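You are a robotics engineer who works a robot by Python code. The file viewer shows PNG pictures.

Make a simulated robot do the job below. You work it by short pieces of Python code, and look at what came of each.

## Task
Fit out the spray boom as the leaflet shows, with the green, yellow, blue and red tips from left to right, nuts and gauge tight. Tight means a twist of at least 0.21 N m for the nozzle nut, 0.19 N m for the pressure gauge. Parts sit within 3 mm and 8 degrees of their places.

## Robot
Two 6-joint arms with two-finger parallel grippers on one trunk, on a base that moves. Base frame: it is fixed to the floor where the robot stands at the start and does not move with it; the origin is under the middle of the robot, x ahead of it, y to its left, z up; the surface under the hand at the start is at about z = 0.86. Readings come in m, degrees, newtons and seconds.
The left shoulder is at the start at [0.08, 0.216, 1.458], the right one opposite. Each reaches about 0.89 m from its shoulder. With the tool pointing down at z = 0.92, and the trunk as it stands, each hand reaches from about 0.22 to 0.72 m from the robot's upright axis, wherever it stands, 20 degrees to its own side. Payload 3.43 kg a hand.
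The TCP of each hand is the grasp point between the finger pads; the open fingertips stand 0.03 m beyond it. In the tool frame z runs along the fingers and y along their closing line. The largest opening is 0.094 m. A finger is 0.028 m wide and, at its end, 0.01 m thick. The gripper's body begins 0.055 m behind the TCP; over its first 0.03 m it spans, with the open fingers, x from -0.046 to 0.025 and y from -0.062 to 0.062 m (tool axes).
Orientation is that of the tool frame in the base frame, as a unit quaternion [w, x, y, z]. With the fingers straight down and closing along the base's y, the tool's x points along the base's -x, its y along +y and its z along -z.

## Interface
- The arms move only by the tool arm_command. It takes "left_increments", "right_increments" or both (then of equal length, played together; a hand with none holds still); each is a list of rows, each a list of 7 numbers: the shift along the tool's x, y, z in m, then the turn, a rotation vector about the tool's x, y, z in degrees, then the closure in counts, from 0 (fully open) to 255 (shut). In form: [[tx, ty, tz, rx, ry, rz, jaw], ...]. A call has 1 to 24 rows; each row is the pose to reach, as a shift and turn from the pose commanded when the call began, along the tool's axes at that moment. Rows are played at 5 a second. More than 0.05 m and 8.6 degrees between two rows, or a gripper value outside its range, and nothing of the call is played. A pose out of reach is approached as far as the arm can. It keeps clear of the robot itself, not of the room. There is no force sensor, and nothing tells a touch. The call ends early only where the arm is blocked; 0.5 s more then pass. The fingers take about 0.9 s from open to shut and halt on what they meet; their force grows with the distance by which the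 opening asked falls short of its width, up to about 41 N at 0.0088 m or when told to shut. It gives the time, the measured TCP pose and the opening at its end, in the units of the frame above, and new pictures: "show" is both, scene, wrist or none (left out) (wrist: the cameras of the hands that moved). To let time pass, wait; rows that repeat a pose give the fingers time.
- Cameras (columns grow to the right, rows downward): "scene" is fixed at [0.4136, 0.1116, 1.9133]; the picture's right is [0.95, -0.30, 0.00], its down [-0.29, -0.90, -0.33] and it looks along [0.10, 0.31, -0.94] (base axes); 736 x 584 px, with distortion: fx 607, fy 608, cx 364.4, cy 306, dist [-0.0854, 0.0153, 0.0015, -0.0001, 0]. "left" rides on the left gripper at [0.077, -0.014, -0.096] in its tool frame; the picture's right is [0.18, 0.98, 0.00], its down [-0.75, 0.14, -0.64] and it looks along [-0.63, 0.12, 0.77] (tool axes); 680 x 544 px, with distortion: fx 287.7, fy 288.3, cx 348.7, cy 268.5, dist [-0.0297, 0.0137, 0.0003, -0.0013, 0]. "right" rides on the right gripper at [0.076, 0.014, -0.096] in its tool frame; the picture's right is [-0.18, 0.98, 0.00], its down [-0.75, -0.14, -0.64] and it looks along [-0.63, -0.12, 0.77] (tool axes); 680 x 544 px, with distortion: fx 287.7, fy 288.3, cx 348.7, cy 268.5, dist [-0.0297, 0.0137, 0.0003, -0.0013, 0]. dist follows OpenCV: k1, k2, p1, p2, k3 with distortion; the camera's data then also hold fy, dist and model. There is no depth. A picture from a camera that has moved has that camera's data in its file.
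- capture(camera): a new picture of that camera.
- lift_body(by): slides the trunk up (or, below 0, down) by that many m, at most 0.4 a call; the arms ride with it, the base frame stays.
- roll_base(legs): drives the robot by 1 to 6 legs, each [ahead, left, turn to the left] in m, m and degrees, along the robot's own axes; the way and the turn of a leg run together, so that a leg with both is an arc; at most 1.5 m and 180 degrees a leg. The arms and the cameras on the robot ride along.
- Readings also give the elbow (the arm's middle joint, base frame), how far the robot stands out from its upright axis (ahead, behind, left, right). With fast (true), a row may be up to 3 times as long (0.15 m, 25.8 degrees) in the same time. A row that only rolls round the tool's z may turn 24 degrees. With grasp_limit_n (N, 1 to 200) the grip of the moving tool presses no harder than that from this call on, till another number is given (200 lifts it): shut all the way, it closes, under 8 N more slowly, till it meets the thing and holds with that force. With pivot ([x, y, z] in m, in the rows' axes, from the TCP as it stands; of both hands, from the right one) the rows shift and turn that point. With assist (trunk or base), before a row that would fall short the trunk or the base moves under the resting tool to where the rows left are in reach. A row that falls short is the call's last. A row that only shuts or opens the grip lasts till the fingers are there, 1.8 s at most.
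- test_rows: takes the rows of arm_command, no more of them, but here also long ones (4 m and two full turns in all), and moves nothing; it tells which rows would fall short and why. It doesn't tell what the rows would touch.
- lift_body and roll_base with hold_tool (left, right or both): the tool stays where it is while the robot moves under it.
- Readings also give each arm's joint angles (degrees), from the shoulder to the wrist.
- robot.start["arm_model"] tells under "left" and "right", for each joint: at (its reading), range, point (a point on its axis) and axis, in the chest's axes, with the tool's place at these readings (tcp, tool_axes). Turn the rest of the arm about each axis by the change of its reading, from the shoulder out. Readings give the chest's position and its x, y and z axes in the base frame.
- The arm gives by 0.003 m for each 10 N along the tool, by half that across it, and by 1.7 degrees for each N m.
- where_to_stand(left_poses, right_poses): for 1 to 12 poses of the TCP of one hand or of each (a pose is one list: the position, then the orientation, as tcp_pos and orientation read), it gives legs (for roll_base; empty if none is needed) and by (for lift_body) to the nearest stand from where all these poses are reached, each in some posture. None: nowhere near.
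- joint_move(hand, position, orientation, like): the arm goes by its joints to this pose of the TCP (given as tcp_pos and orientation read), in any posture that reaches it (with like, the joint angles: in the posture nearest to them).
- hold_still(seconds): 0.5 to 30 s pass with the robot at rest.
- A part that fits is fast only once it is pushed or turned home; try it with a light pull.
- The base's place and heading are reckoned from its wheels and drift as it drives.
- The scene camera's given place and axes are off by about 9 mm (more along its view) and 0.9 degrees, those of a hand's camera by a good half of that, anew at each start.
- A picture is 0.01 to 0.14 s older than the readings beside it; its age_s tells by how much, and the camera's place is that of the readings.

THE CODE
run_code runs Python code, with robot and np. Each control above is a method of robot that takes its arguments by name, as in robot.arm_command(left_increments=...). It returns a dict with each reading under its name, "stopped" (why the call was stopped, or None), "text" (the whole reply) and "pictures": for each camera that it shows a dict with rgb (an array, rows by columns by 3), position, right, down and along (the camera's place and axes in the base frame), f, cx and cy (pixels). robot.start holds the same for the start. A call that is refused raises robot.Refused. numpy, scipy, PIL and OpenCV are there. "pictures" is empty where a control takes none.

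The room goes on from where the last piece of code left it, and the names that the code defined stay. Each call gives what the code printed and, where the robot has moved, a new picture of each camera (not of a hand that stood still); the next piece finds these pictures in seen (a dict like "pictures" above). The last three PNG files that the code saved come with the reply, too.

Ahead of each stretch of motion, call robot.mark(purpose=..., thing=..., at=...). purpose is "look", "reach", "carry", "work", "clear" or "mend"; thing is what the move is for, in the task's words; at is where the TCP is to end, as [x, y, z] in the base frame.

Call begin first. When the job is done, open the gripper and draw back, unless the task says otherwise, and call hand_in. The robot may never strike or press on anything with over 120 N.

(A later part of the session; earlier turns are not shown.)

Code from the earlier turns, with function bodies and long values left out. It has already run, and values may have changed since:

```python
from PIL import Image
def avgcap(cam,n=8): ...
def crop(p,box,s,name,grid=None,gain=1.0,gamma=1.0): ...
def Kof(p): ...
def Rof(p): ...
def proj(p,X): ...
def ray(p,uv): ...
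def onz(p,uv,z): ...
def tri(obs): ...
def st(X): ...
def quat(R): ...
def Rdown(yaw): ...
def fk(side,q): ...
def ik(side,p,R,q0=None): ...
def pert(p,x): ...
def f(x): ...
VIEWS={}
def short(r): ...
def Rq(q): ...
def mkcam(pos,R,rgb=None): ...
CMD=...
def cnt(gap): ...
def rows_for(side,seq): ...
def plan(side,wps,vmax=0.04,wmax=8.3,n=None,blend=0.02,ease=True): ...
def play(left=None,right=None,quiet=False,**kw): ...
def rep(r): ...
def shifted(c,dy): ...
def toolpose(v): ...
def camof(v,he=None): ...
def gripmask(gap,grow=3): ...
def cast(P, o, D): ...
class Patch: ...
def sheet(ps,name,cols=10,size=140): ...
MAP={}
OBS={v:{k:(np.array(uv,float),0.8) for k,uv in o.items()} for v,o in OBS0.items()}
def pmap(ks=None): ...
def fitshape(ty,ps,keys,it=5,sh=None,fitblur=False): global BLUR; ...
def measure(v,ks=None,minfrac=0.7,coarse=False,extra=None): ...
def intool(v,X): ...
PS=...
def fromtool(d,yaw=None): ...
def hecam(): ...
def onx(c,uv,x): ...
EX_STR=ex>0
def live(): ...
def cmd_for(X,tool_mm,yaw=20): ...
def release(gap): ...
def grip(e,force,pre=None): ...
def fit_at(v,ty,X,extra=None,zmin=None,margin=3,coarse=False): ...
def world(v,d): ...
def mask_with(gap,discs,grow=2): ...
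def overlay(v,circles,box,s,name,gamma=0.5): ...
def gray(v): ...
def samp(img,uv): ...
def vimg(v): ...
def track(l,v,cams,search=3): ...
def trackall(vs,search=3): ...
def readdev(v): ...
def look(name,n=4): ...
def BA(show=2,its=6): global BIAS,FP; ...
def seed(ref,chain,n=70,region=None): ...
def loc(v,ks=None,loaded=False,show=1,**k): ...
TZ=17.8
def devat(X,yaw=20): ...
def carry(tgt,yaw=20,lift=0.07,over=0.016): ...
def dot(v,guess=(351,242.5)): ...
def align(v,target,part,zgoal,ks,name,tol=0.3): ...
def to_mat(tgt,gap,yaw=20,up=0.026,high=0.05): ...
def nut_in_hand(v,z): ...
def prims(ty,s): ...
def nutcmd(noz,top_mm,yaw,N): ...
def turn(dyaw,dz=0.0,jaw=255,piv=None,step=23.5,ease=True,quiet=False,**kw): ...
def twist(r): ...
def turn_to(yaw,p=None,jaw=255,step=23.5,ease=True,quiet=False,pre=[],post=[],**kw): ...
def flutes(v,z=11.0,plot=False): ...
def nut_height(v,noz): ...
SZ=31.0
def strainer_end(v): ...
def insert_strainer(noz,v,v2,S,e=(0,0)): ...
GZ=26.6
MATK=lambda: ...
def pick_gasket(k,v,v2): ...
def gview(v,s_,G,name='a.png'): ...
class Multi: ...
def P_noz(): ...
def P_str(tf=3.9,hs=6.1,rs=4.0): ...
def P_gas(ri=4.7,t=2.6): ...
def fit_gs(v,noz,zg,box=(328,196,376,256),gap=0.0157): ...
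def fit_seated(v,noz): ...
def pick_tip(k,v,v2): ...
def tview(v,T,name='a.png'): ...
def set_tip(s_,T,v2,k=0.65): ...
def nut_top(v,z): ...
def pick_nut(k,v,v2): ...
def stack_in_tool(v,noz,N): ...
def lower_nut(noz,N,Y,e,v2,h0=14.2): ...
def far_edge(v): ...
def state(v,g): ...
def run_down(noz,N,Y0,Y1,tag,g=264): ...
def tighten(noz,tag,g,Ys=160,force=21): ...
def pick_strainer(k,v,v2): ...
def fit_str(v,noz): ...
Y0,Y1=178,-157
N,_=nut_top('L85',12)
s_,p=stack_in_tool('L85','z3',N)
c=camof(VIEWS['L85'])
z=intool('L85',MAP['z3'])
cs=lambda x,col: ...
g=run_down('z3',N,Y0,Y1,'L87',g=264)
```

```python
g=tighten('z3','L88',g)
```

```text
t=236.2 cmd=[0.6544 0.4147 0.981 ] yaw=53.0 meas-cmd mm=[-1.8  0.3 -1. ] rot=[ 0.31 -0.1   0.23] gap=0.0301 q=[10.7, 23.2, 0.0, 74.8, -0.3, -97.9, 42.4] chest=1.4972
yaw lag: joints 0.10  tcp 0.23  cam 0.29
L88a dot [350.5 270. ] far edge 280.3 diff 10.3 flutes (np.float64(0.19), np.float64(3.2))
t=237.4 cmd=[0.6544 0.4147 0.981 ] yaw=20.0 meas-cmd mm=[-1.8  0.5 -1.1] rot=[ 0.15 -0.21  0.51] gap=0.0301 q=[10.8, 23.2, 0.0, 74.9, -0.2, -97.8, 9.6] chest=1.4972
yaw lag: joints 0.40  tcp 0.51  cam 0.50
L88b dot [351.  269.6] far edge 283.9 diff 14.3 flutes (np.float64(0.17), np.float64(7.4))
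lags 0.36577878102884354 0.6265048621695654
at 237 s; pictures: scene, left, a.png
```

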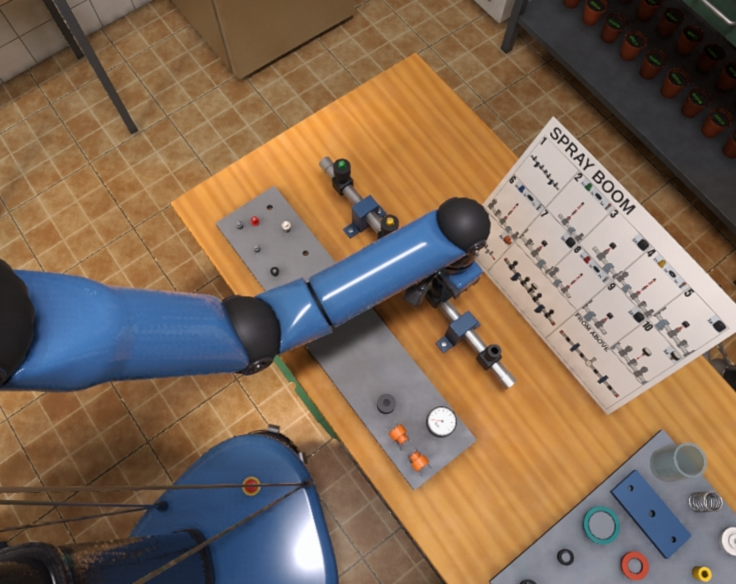

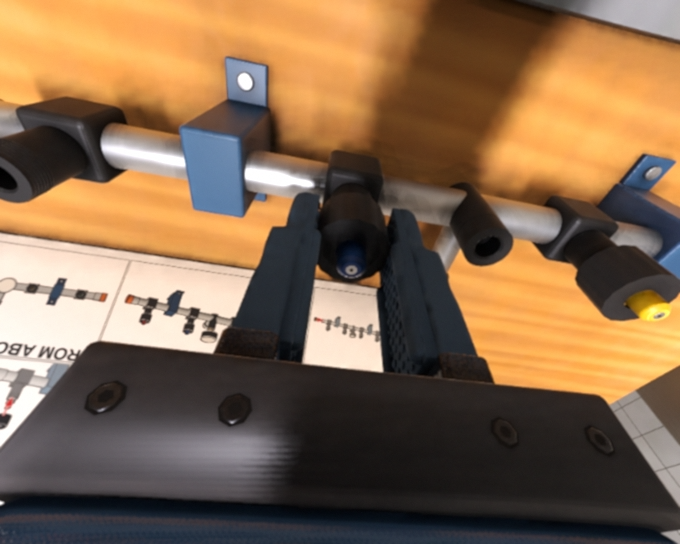

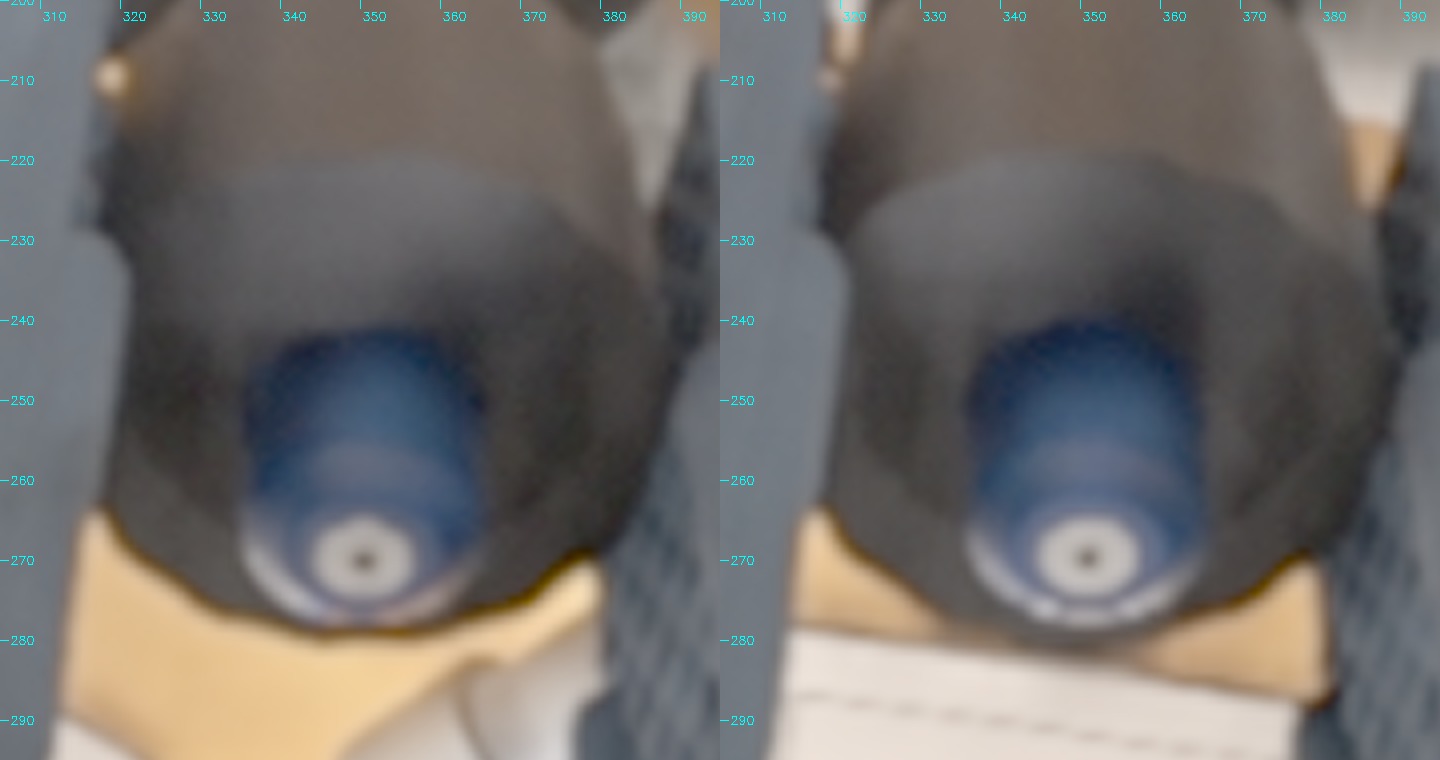

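```python
r=turn_to(10,step=5); l=twist(r); look('L88c',4); g=state('L88c',g); print(l)
Image.fromarray(np.hstack([crop(VIEWS['L88'+s],(305,200,395,295),5,None,10,gamma=0.4) for s in 'abc'])).save('a.png')
```

```text
t=238.1 cmd=[0.6544 0.4147 0.981 ] yaw=10.0 meas-cmd mm=[-1.7  0.5 -1.1] rot=[ 0.27 -0.44  0.78] gap=0.0301 q=[10.8, 23.2, 0.0, 74.9, -0.2, -97.7, -0.1] chest=1.4972
yaw lag: joints 0.70  tcp 0.78  cam 0.70
L88c dot [351.2 269.4] far edge 282.1 diff 12.7 flutes (np.float64(0.3), np.float64(-8.9))
0.8843996109222242
at 238 s; pictures: scene, left, a.png
```

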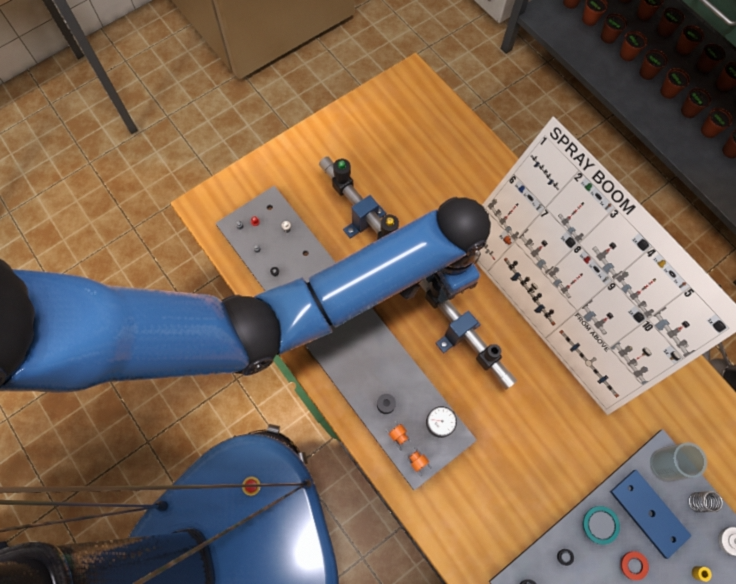

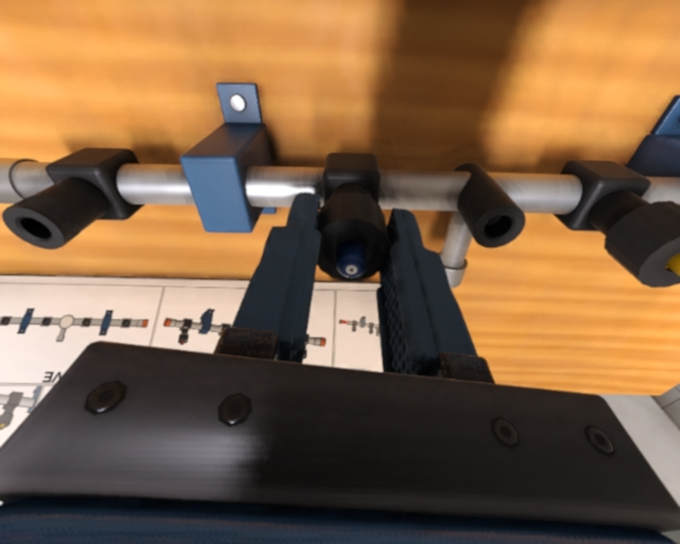

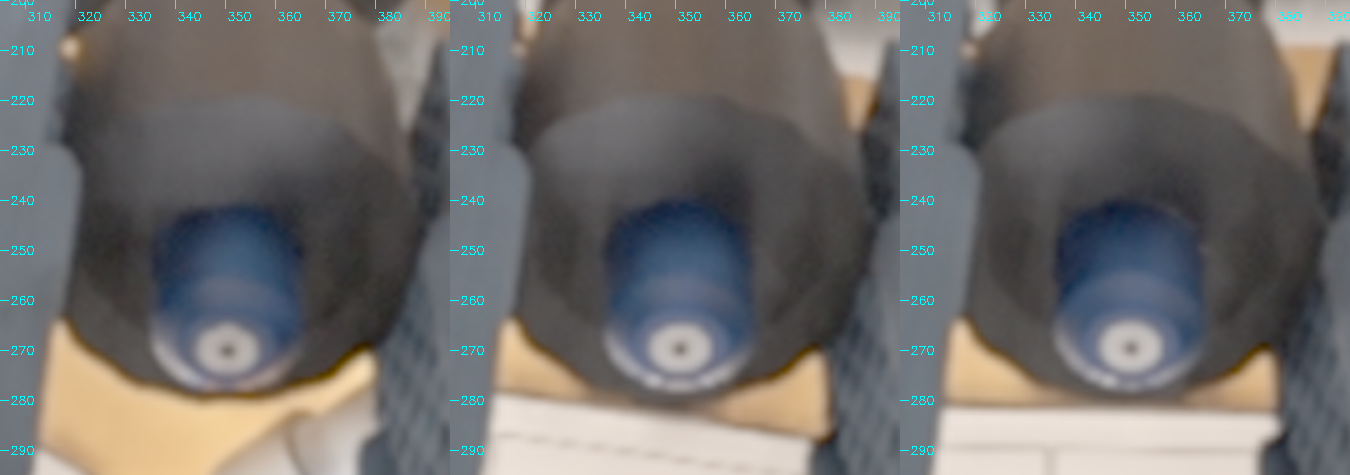

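```python
robot.mark(purpose='clear',thing='nozzle nut',at=list(CMD['left']['p']))
r=release(0.044); print('unloaded',twist(r))
tgt=cmd_for(MAP['w2'],[0,.15,SZ])
robot.mark(purpose='reach',thing='strainer',at=list(tgt))
r=play(to_mat(tgt,0.026,up=0.05)); look('L89',4); loc('L89',MATK()); print(SZ,intool('L89',MAP['w2']))
```

```text
yaw lag: joints 0.10  tcp 0.21  cam 0.14
unloaded 0.3087876729512791
t=242.2 cmd=[0.4351 0.6326 0.9217] yaw=20.0 meas-cmd mm=[-1.  -0.5 -1. ] rot=[-0.13  0.09 -0.08] gap=0.0262 q=[49.2, 9.1, 0.0, 84.3, 0.0, -93.4, -29.3] chest=1.4972
cost 1238 HE [ 69.45 -12.23 -82.19] [ 0.55 -0.24  0.26] bias [ 0.   0.3 -0. ] [0.06 0.06 0.01]
  L89 [2.  0.4] dev [ 0.06 -0.09 -0.44] [-0.06  0.08 -0.06]
31.0 [-0.0339  0.2505 30.5492]
at 242 s; pictures: scene, left
```

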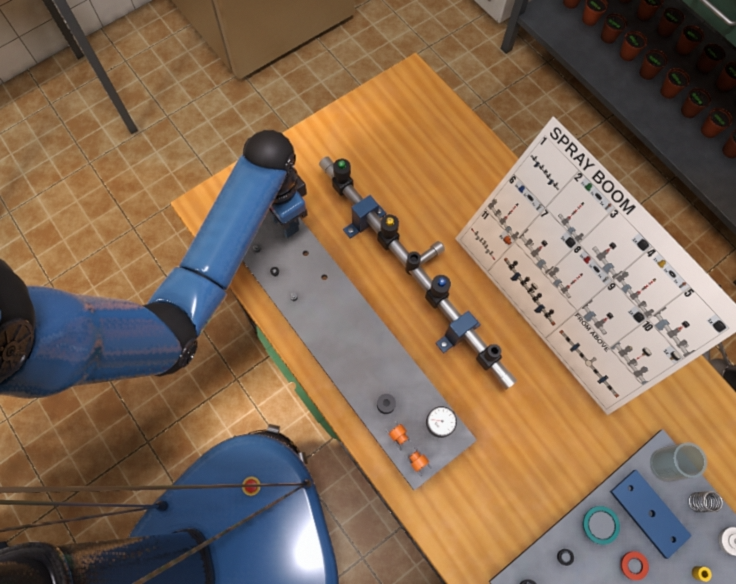

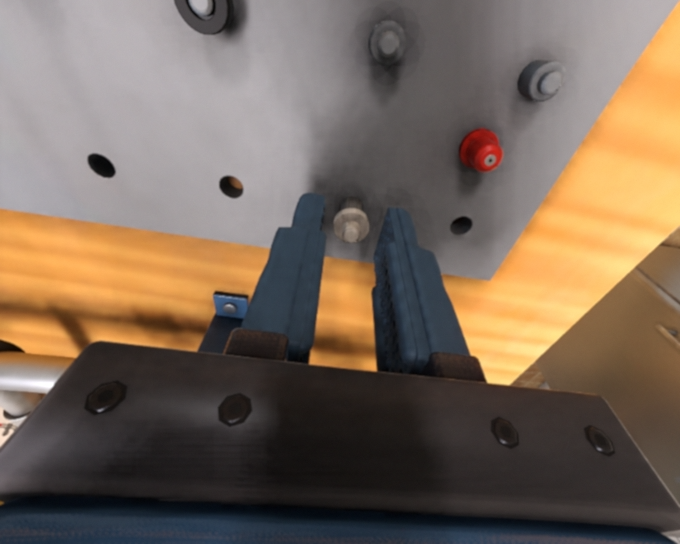

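```python
S=pick_strainer('w2','L89','L90')
tgt=cmd_for(MAP['z4']+[0,0,.004],[S[0],.15,S[2]+32.6])
robot.mark(purpose='carry',thing='strainer',at=list(tgt))
r=play(carry(tgt,over=0.016)); look('L91',5)
KB=['port','sR']
measure('L91',KB,coarse=True); measure('L91',['z4'],minfrac=.4,extra=EX_STR); trackall(['L91'],4); BA(1)
z=intool('L91',MAP['z4']); print('nozzle',z,'strainer',S,OBS['L91'])
overlay('L91',[(z[0],z[1],z[2],11,(0,255,0)),(z[0],z[1],z[2],6,(0,255,0)),(S[0],S[1],S[2]+32.6,5,(255,0,255))],(320,165,385,240),11,'a.png',0.45);
```

```text
t=244.0 cmd=[0.4351 0.6326 0.9217] yaw=20.0 meas-cmd mm=[-1.  -0.7 -0.5] rot=[-0.13  0.09 -0.08] gap=0.0067 q=[49.1, 9.1, 0.0, 84.4, -0.1, -93.5, -29.3] chest=1.4972
cost 1239 HE [ 69.45 -12.23 -82.19] [ 0.55 -0.24  0.26] bias [ 0.   0.3 -0. ] [0.06 0.06 0.01]
  L90 [1.  0.1] dev [ 0.02 -0.18  0.1 ] [-0.03  0.05 -0.04]
strainer in hand [-0.0802  0.3184 31.0928]
t=247.9 cmd=[0.7026 0.2829 1.0247] yaw=20.0 meas-cmd mm=[ 0.2 -0.7  1. ] rot=[-0.15  0.21 -0.08] gap=0.0064 q=[-4.2, 31.4, 0.0, 69.4, 0.0, -101.0, 24.0] chest=1.4972
cost 1247 HE [ 69.42 -12.25 -82.18] [ 0.54 -0.24  0.26] bias [0.  0.3 0. ] [0.05 0.06 0.01]
  L91 [3. 1.] dev [ 0.63 -0.9   0.89] [-0.07  0.11  0.  ]
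nozzle [ 0.1418  1.4401 68.5794] strainer [-0.0802  0.3184 31.0928] {'port': (array([657.6572, 239.8476]), 0.35), 'sR': (array([452.2856, 115.0178]), 0.32000000000000006), 'z4': (array([353.8407, 189.824 ]), 0.35)}
at 248 s; pictures: scene, left, a.png
```

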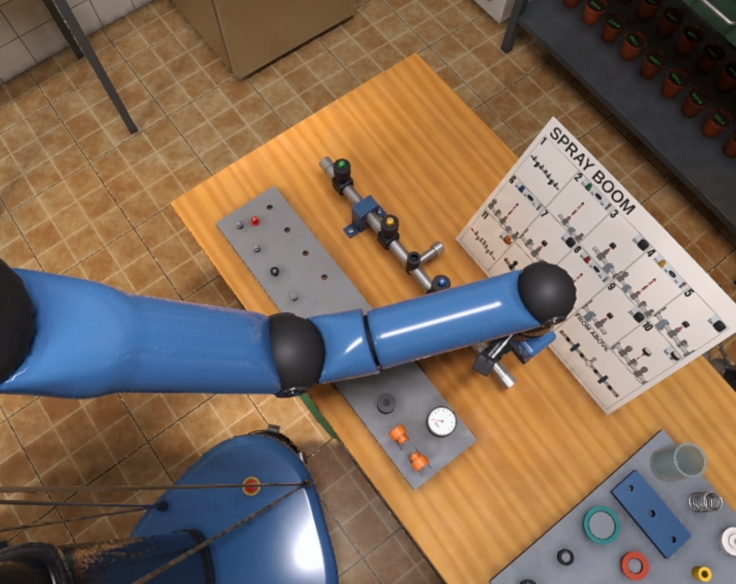

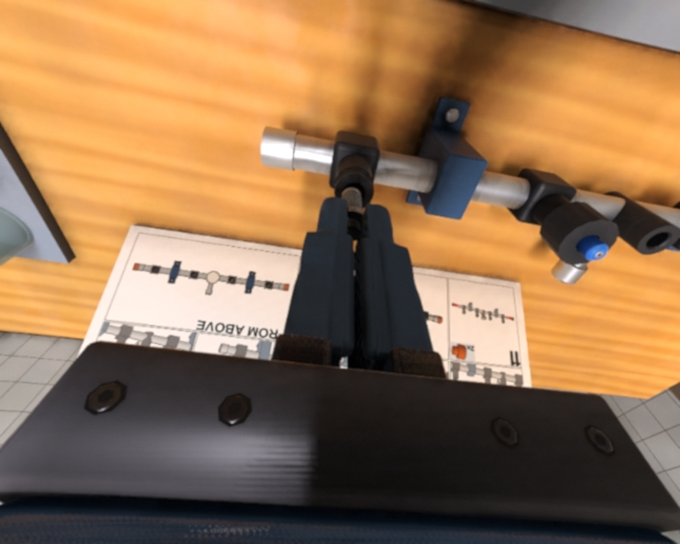

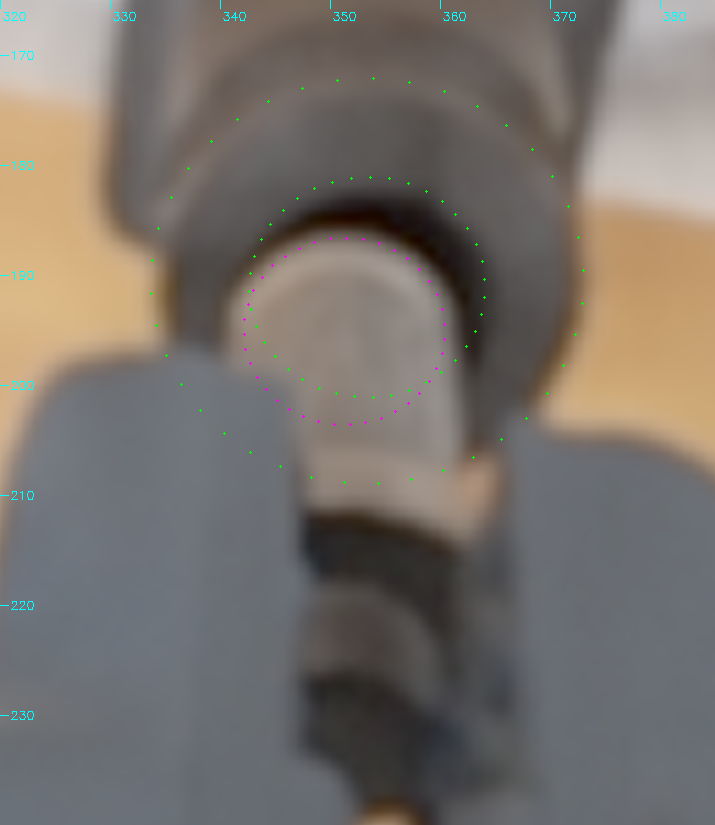

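```python
hv=[k for k,v in VIEWS.items() if k.startswith('L') and 'cmd' in v and v['gap']<0.009 and v['cmd']['p'][2]>1.01]; print(hv)
ims=[]
for v in hv[-3:]:
    n=min(['z1','z2','z3','z4'],key=lambda k:np.linalg.norm(MAP[k][:2]-VIEWS[v]['cmd']['p'][:2])); z=intool(v,MAP[n]); print(v,n,z)
    ims.append(overlay(v,[(z[0],z[1],z[2],11,(0,255,0)),(z[0],z[1],z[2],6,(0,255,0))],(328,165,378,220),10,None,0.45))
Image.fromarray(np.hstack(ims)).save('a.png')
```

```text
['L6', 'L7', 'L44', 'L69', 'L91']
L44 z2 [-0.0023  0.0673 68.9193]
L69 z3 [ 0.8113 -0.8984 70.1427]
L91 z4 [ 0.1418  1.4401 68.5794]
at 248 s; pictures: a.png
```

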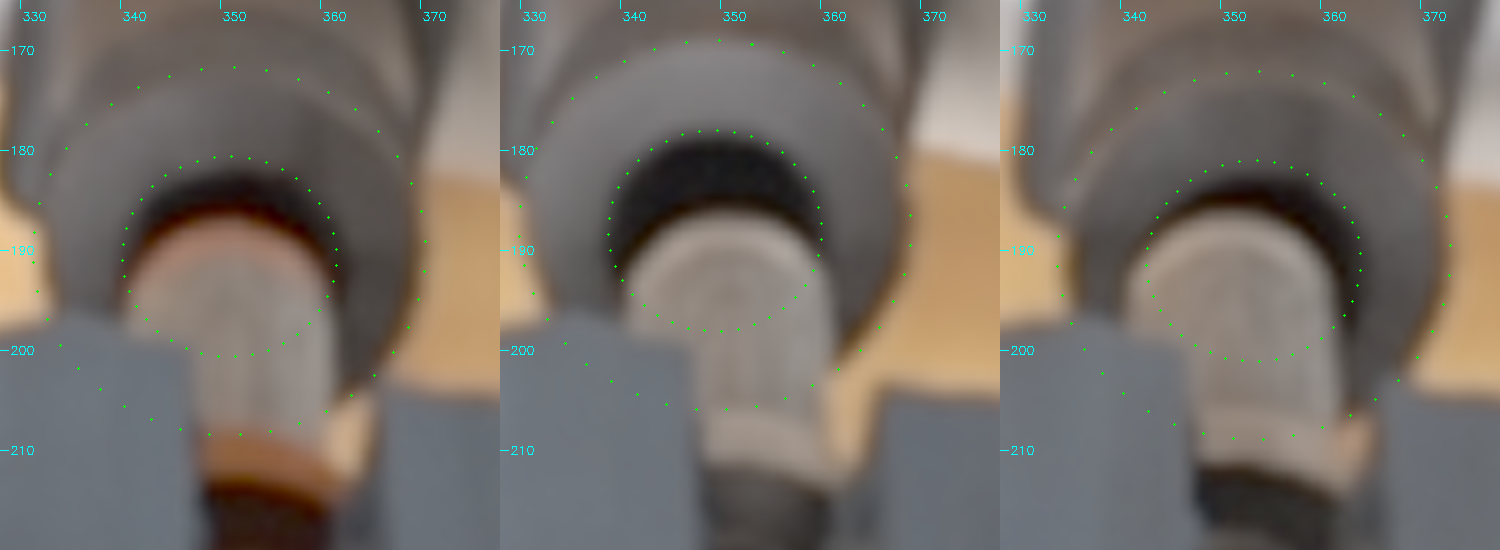

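```python
r=insert_strainer('z4','L91','L92',S,(0.0,0.7))
seed('L91',['L92'],70); loc('L92',KB,True); print(intool('L92',MAP['z4']),S)
crop(VIEWS['L92'],(320,185,385,255),11,'a.png',10,gamma=0.45);
```

```text
t=249.5 cmd=[0.7023 0.2835 0.9909] yaw=20.0 meas-cmd mm=[1.3 0.6 0.7] rot=[-0.13  0.09 -0.08] gap=0.0064 q=[-4.0, 31.2, 0.0, 63.9, 0.0, -95.2, 23.8] chest=1.4973
seeded 56
cost 1277 HE [ 69.42 -12.24 -82.15] [ 0.54 -0.24  0.26] bias [0.  0.3 0. ] [0.05 0.06 0.01]
  L92 [46.   0.6] dev [0.96 0.31 0.99] [-0.14  0.1  -0.03]
[ 0.9808 -0.2528 34.9332] [-0.0802  0.3184 31.0928]
at 250 s; pictures: scene, left, a.png
```

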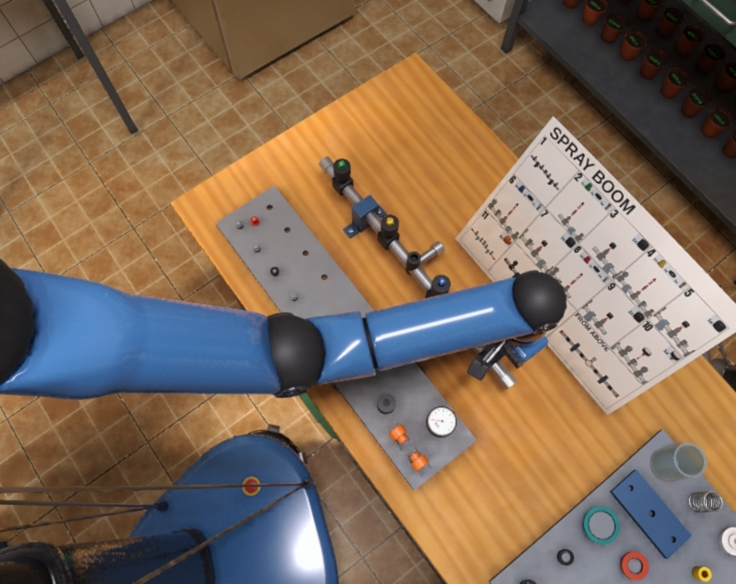

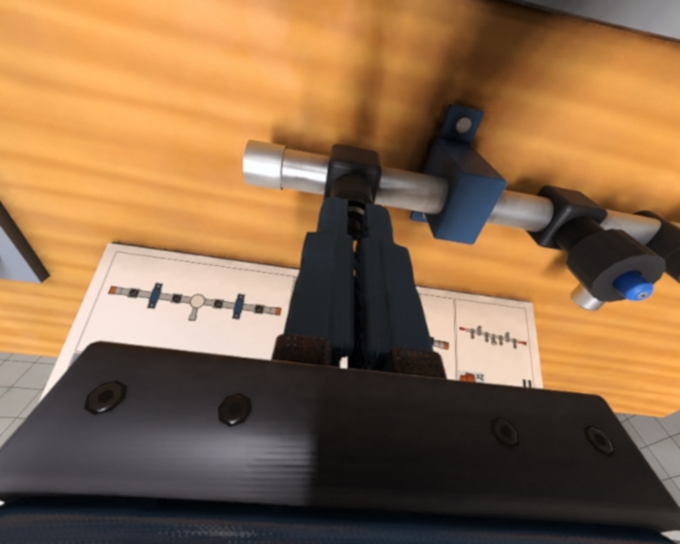

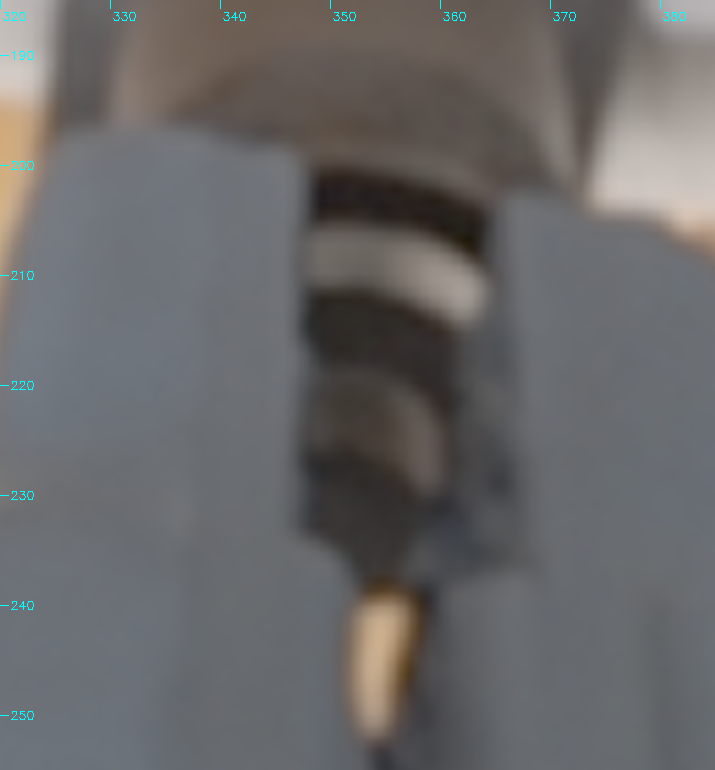

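```python
robot.mark(purpose='clear',thing='strainer',at=list(CMD['left']['p']))
release(0.026); look('L93',5); loc('L93',KB); M,Sx=fit_str('L93','z4'); Image.fromarray(M.show()).save('a.png'); print(Sx-MAP['z4'])
assert np.linalg.norm((Sx-MAP['z4'])[:2])<0.0015
tgt=cmd_for(MAP['g2'],[0,.15,GZ+0.2])
robot.mark(purpose='reach',thing='gasket',at=list(tgt))
r=play(to_mat(tgt,0.026,up=0.036)); look('L94',4); loc('L94',MATK()); print(GZ,intool('L94',MAP['g2']))
```

```text
cost 1307 HE [ 69.41 -12.23 -82.11] [ 0.54 -0.24  0.27] bias [ 0.   0.3 -0. ] [0.05 0.06 0.01]
  L93 [38.   0.7] dev [ 1.16  0.21 -0.95] [-0.09  0.05 -0.05]
L93 strainer [0.7  0.37] noz [1.08 0.3 ] map [ 1.21 -0.09 33.  ] rms 8.5
[0.0003 0.0006 0.0039]
t=254.1 cmd=[0.3918 0.5529 0.9105] yaw=20.0 meas-cmd mm=[-0.6 -0.2 -0.1] rot=[-0.13  0.09 -0.08] gap=0.0258 q=[45.8, -5.1, 0.0, 98.6, 0.0, -93.6, -26.0] chest=1.4972
cost 1307 HE [ 69.41 -12.23 -82.14] [ 0.54 -0.24  0.27] bias [ 0.   0.3 -0. ] [0.05 0.06 0.01]
  L94 [2.  0.2] dev [-0.56  0.01 -0.54] [-0.08  0.07 -0.05]
26.6 [-0.5749 -0.0398 26.2139]
at 254 s; pictures: scene, left, a.png
```

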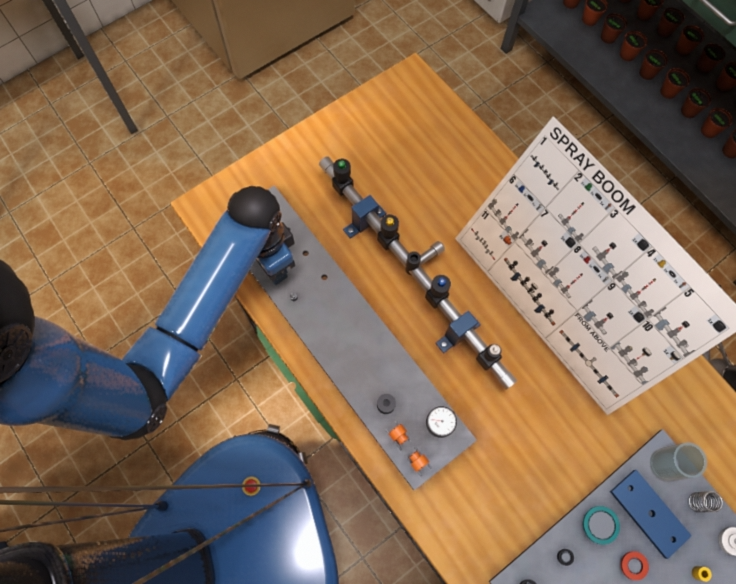

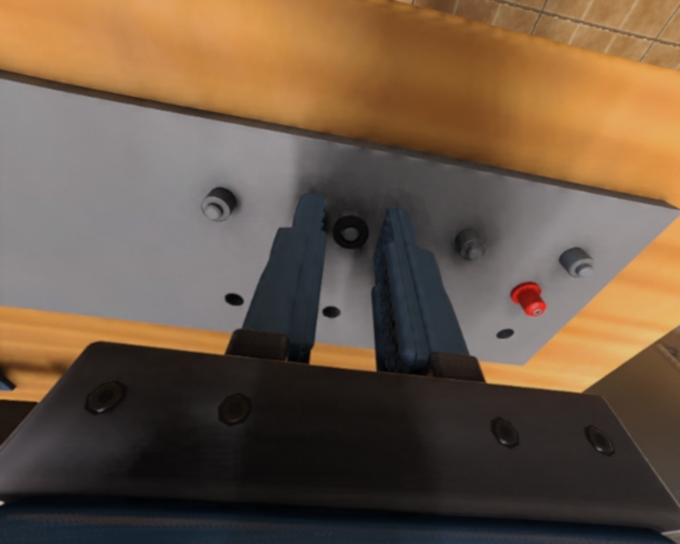

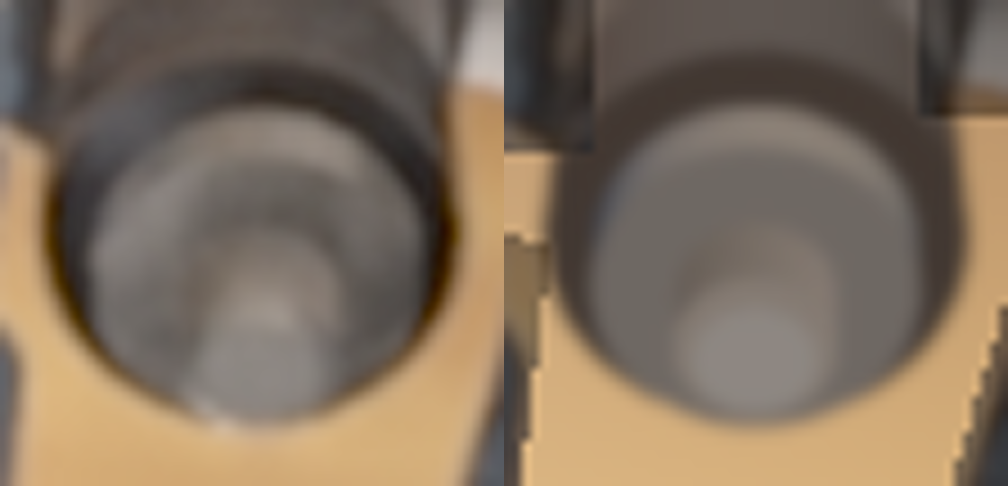

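```python
G=pick_gasket('g2','L94','L95')
tgt=cmd_for(Sx+[0,0,.0061+.003],[G[0],.15,G[2]+2.6])
robot.mark(purpose='carry',thing='gasket',at=list(tgt))
r=play(carry(tgt,over=0.014)); look('L96',5); loc('L96',KB)
M=fit_gs('L96','z4',G[2]); print(intool('L96',Sx)); Image.fromarray(M.show()).save('a.png')
```

```text
t=255.7 cmd=[0.3922 0.553  0.9109] yaw=20.0 meas-cmd mm=[-1.1  0.6  1.3] rot=[-0.13  0.09 -0.08] gap=0.0158 q=[45.7, -5.0, 0.0, 98.7, -0.1, -93.8, -25.9] chest=1.4972
cost 1308 HE [ 69.4  -12.23 -82.16] [ 0.54 -0.24  0.27] bias [0.  0.3 0. ] [0.05 0.06 0.01]
  L95 [1.  0.1] dev [-0.46 -0.38  0.25] [-0.09  0.04 -0.05]
gasket on peg [-0.2131  0.517  27.3901]
t=259.6 cmd=[0.7025 0.2836 0.9999] yaw=20.0 meas-cmd mm=[-0.  -0.7  0.1] rot=[-0.15  0.21 -0.08] gap=0.0158 q=[-4.0, 31.2, 0.0, 65.2, 0.0, -96.6, 23.9] chest=1.4972
cost 1328 HE [ 69.4  -12.22 -82.16] [ 0.54 -0.24  0.28] bias [0.  0.3 0. ] [0.05 0.07 0.01]
  L96 [42.   0.5] dev [ 0.59 -0.35  0.47] [-0.08  0.11 -0.04]
L96 strainer [-0.17  1.05] gasket [-1.18  0.41 27.19] tilt [ 3.4 -2.2] noz [0.33 0.79] map [ 0.65  0.28 43.42] sd [0.03 0.05 0.13 0.06 0.17 0.81 0.92 0.11 0.1 ] rms 5.1
[ 0.1298  0.7074 39.5611]
at 260 s; pictures: scene, left, a.png
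```

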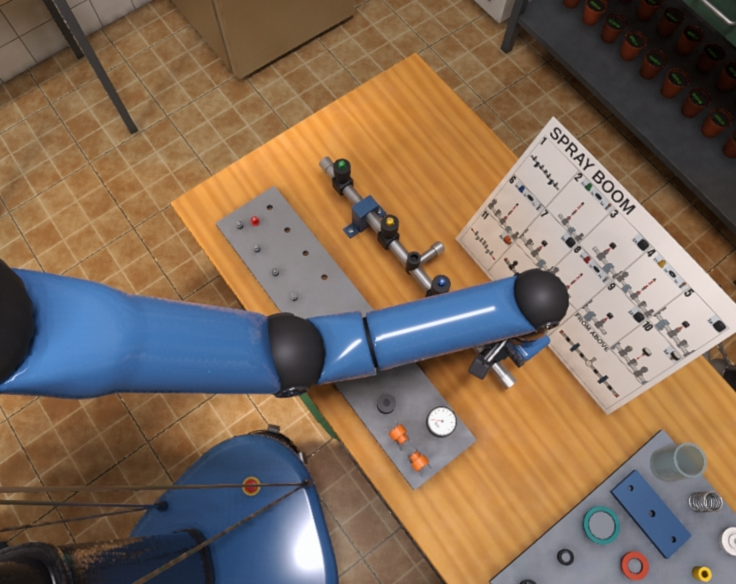

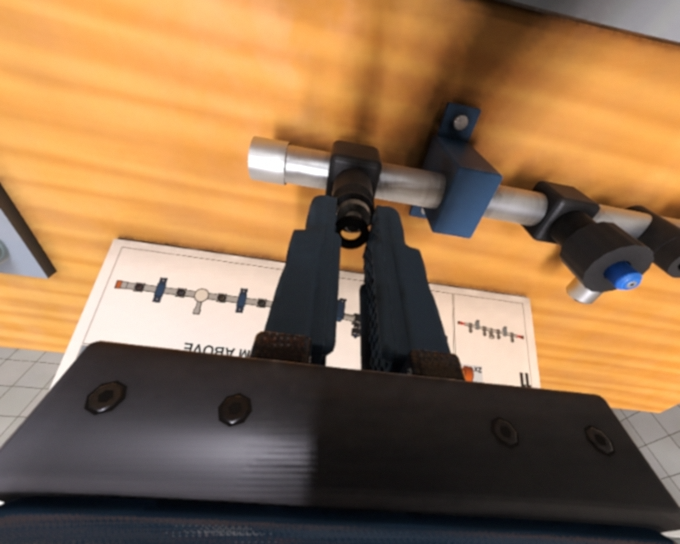

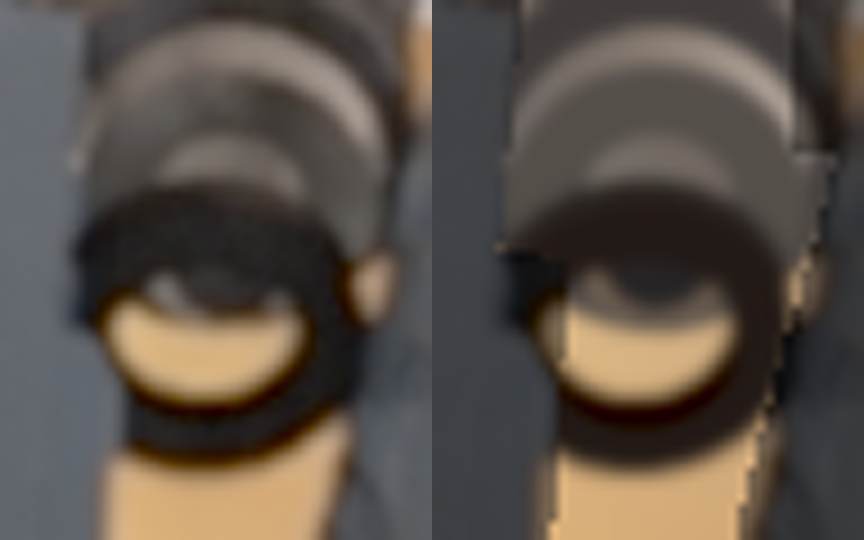

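```python
p0=CMD['left']['p']+fromtool([1.0,0.5,0])
robot.mark(purpose='carry',thing='gasket',at=list(p0-[0,0,0.0085]))
r=play([(p0-[0,0,d],20,255) for d in (0.001,0.003,0.0042)]); look('L97',5); loc('L97',KB,True)
M=fit_gs('L97','z4',27.2); print(intool('L97',Sx)); Image.fromarray(M.show()).save('a.png')
```

```text
t=260.4 cmd=[0.7014 0.2837 0.9957] yaw=20.0 meas-cmd mm=[-0.6  0.5  0.4] rot=[-0.15  0.21 -0.08] gap=0.0158 q=[-4.0, 30.8, 0.0, 65.2, 0.0, -96.2, 23.8] chest=1.4972
cost 1353 HE [ 69.4  -12.22 -82.16] [ 0.54 -0.24  0.28] bias [0.  0.3 0. ] [0.05 0.07 0.01]
  L97 [40.   0.6] dev [0.23 0.26 0.78] [-0.13  0.13 -0.07]
L97 strainer [-1.51  0.02] gasket [-1.03  0.61 27.09] tilt [ 6.1 -2.7] noz [-1.15 -0.23] map [-0.47 -0.9  39.53] sd [0.03 0.07 0.16 0.15 0.17 1.78 1.56 0.15 0.11] rms 4.8
[-1.0111 -0.4643 35.6667]
at 260 s; pictures: scene, left, a.png
```

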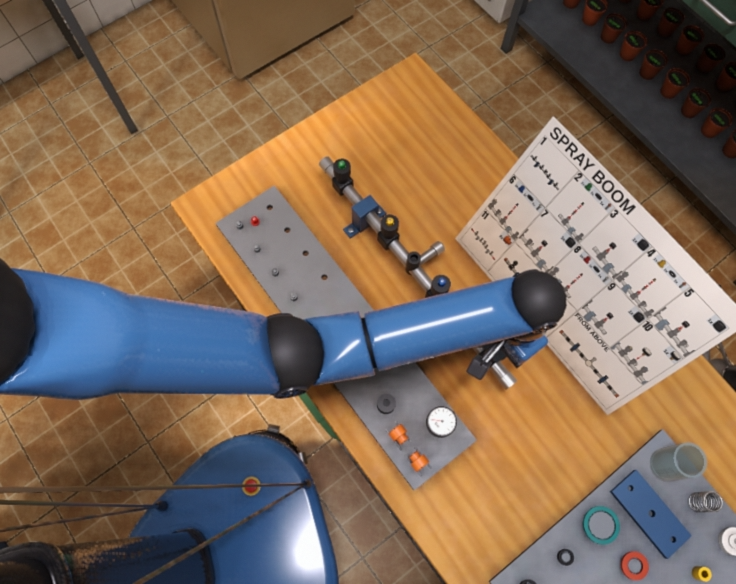

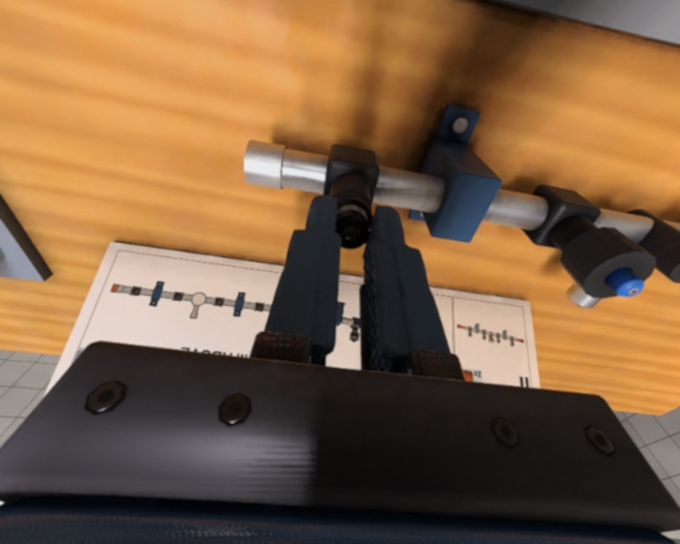

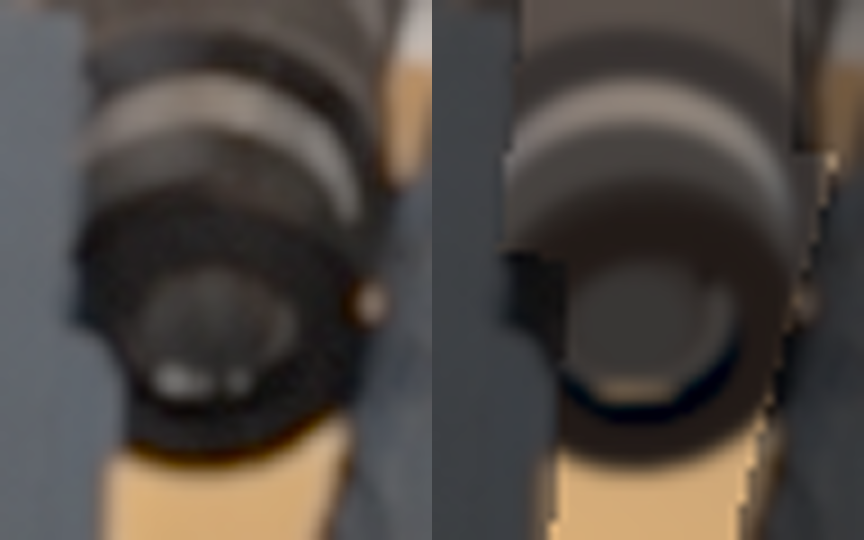

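```python
p0=CMD['left']['p']+fromtool([-0.15,-0.3,0])
r=play([(p0-[0,0,d],20,255) for d in (0.0003,0.0014,0.0025)]); look('L98',5); loc('L98',KB,True)
M=fit_gs('L98','z4',27.2); print(intool('L98',Sx)); Image.fromarray(M.show()).save('a.png')
```

```text
t=261.4 cmd=[0.7017 0.2835 0.9932] yaw=20.0 meas-cmd mm=[-0.4  0.1 -0.5] rot=[-0.13  0.09 -0.08] gap=0.0158 q=[-4.0, 30.7, 0.0, 64.8, 0.0, -95.6, 23.9] chest=1.4972
cost 1367 HE [ 69.41 -12.22 -82.17] [ 0.54 -0.24  0.28] bias [ 0.   0.3 -0. ] [0.05 0.07 0.01]
  L98 [40.   0.8] dev [-0.64 -0.04  0.  ] [-0.12  0.15 -0.08]
L98 strainer [-1.35  0.07] gasket [-1.78 -0.18 27.1 ] tilt [-2.6  4.6] noz [-1.87  0.03] map [-1.23 -0.66 36.26] sd [0.04 0.05 0.17 0.1  0.18 1.41 1.34 0.18 0.14] rms 6.2
[-1.7795 -0.1955 32.3889]
at 261 s; pictures: scene, left, a.png
```

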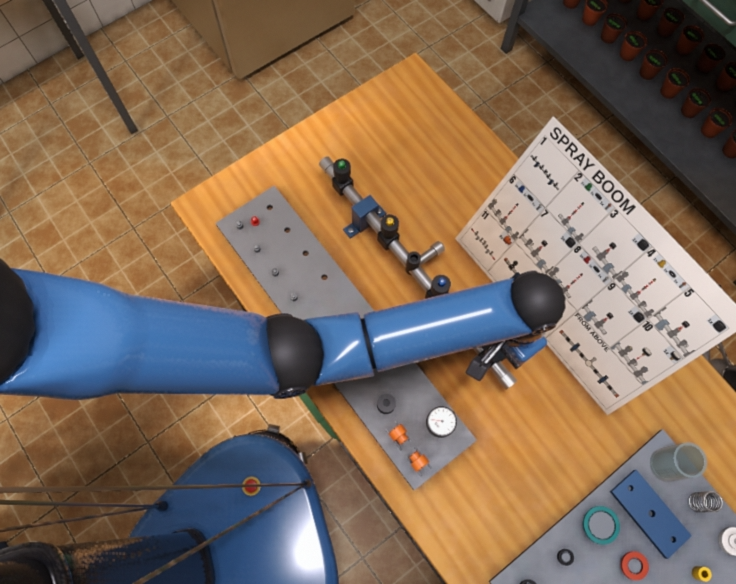

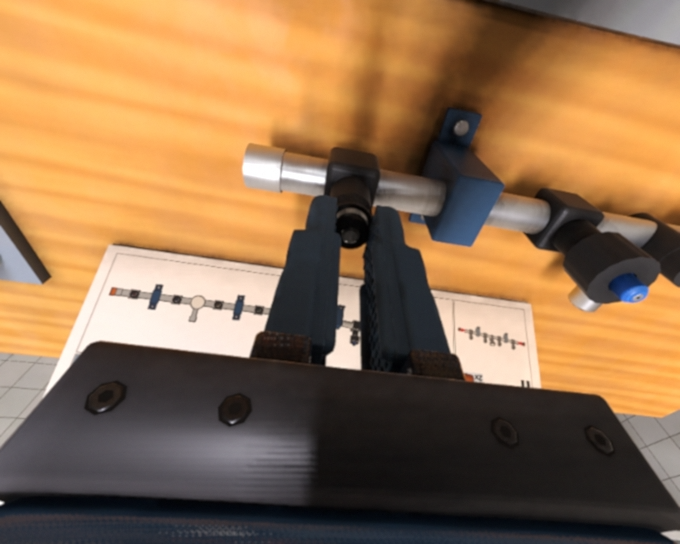

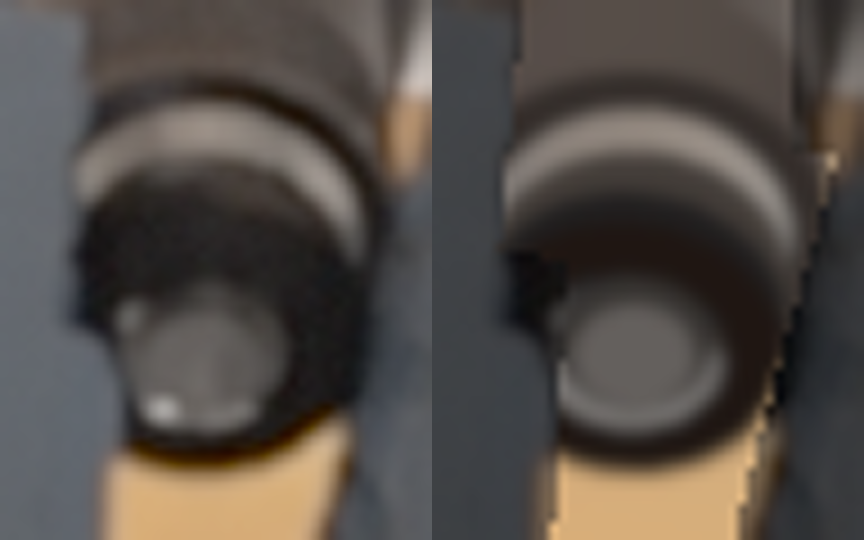

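```python
p0=CMD['left']['p']-[0,0,0.0015]
play([(p0,20,255)],quiet=True)
robot.mark(purpose='clear',thing='gasket',at=list(p0))
release(0.026); look('L99',5); loc('L99',KB)
M,Sx2=fit_seated('L99','z4'); print(Sx,Sx2); Image.fromarray(M.show()).save('a.png')
Image.fromarray(np.hstack([crop(VIEWS[v],(324,190,380,256),9,None,10,gamma=0.45) for v in ('L53','L77','L99')])).save('b.png')
```

```text
cost 1379 HE [ 69.41 -12.22 -82.16] [ 0.54 -0.24  0.28] bias [ 0.   0.3 -0. ] [0.05 0.07 0.  ]
  L99 [37.   0.5] dev [ 0.65 -0.38  0.03] [-0.07  0.13 -0.08]
L99 strainer [-0.89  0.53] gasket [-0.12  0.18] gasket top over nozzle 7.19 noz [-0.13  0.5 ] map [-0.1   0.08 34.79] rms 8.5
[0.7027 0.2838 0.9608] [0.7029 0.2839 0.9609]
at 262 s; pictures: scene, left, a.png, b.png
```

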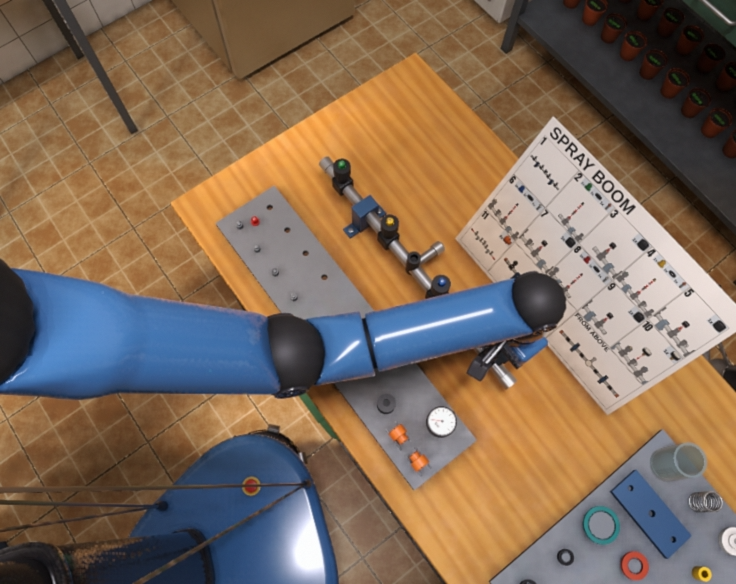

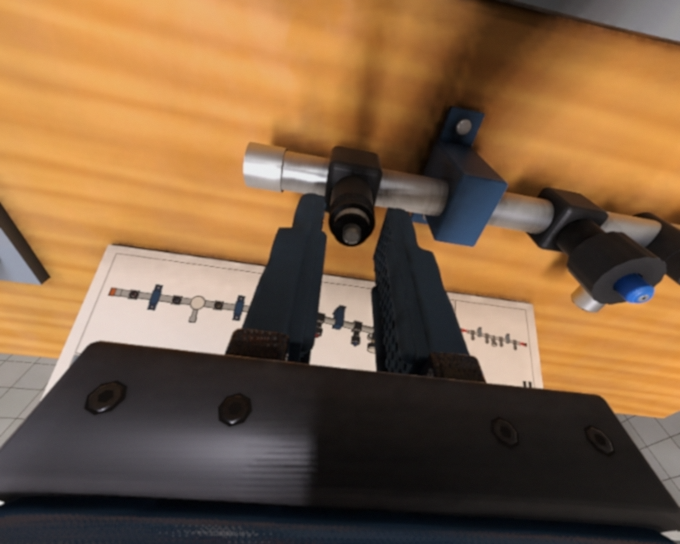

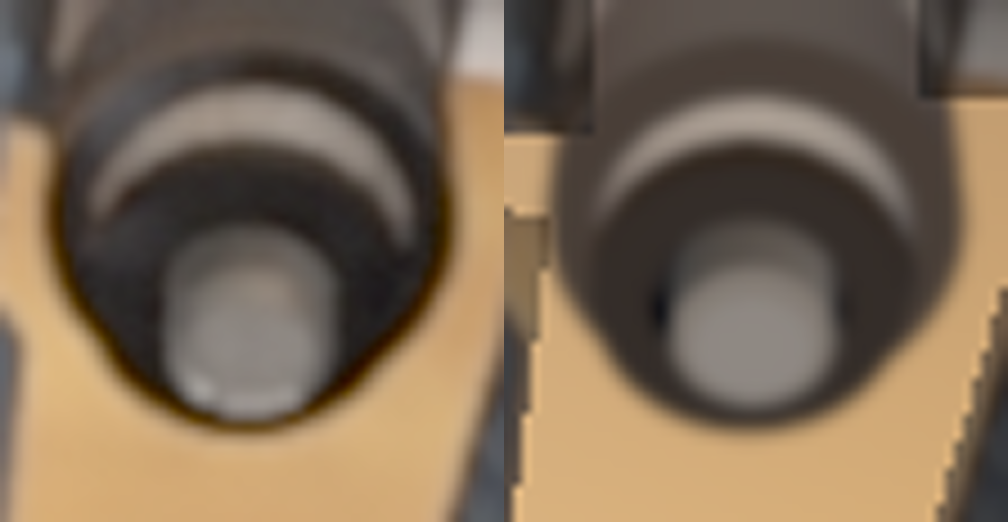

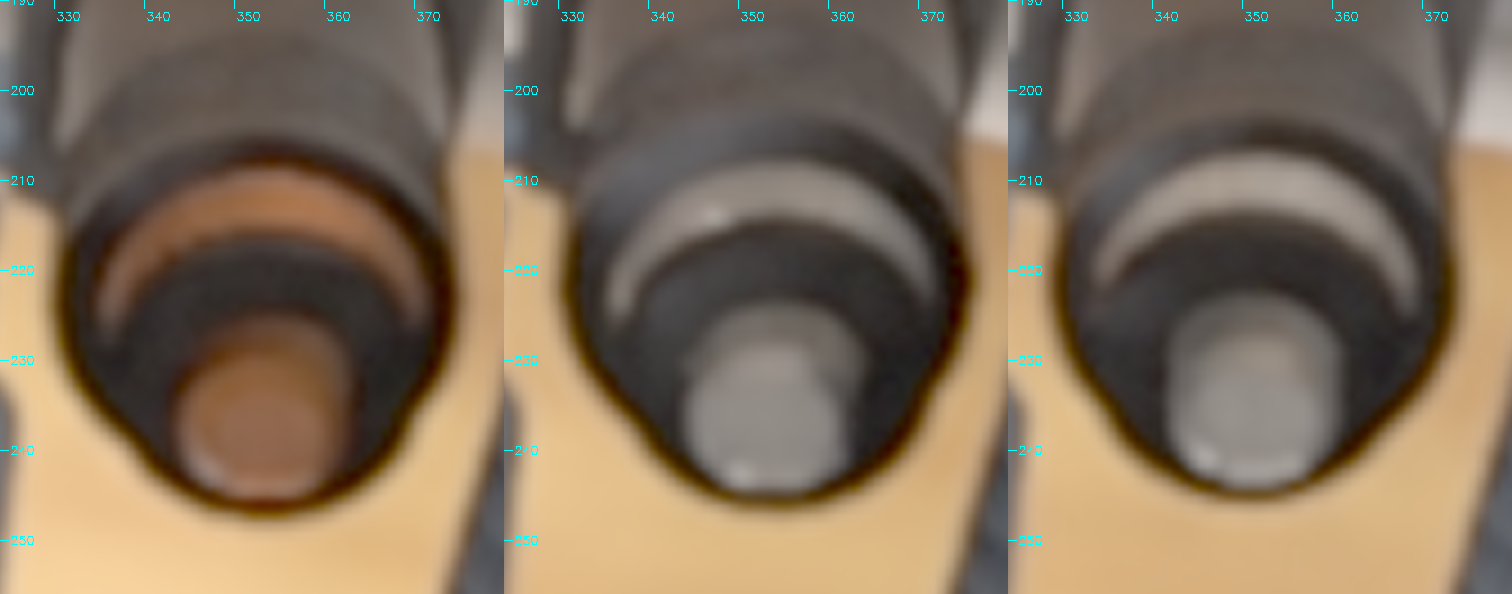

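```python
Sx=world('L99',[-0.3,0.5,34.79-3.9]); print(Sx-MAP['z4'])
tgt=cmd_for(MAP['red'],[0,.15,TZ])
robot.mark(purpose='reach',thing='red tip',at=list(tgt))
r=play(to_mat(tgt,0.023,up=0.036)); look('L100',4); loc('L100',MATK()); print(TZ,intool('L100',MAP['red']))
```

```text
[0.0001 0.0005 0.0039]
t=266.3 cmd=[0.381  0.6659 0.9048] yaw=20.0 meas-cmd mm=[-0.2  0.2  0.4] rot=[-0.04  0.23 -0.19] gap=0.0256 q=[58.0, 8.3, 0.0, 82.3, -0.2, -90.7, -38.3] chest=1.4972
cost 1381 HE [ 69.41 -12.21 -82.15] [ 0.54 -0.24  0.28] bias [0.  0.3 0. ] [0.05 0.07 0.  ]
  L100 [1.  0.1] dev [-0.56  0.22  0.35] [ 0.01  0.13 -0.06]
17.8 [-0.4991 -0.2773 18.1509]
at 266 s; pictures: scene, left
```

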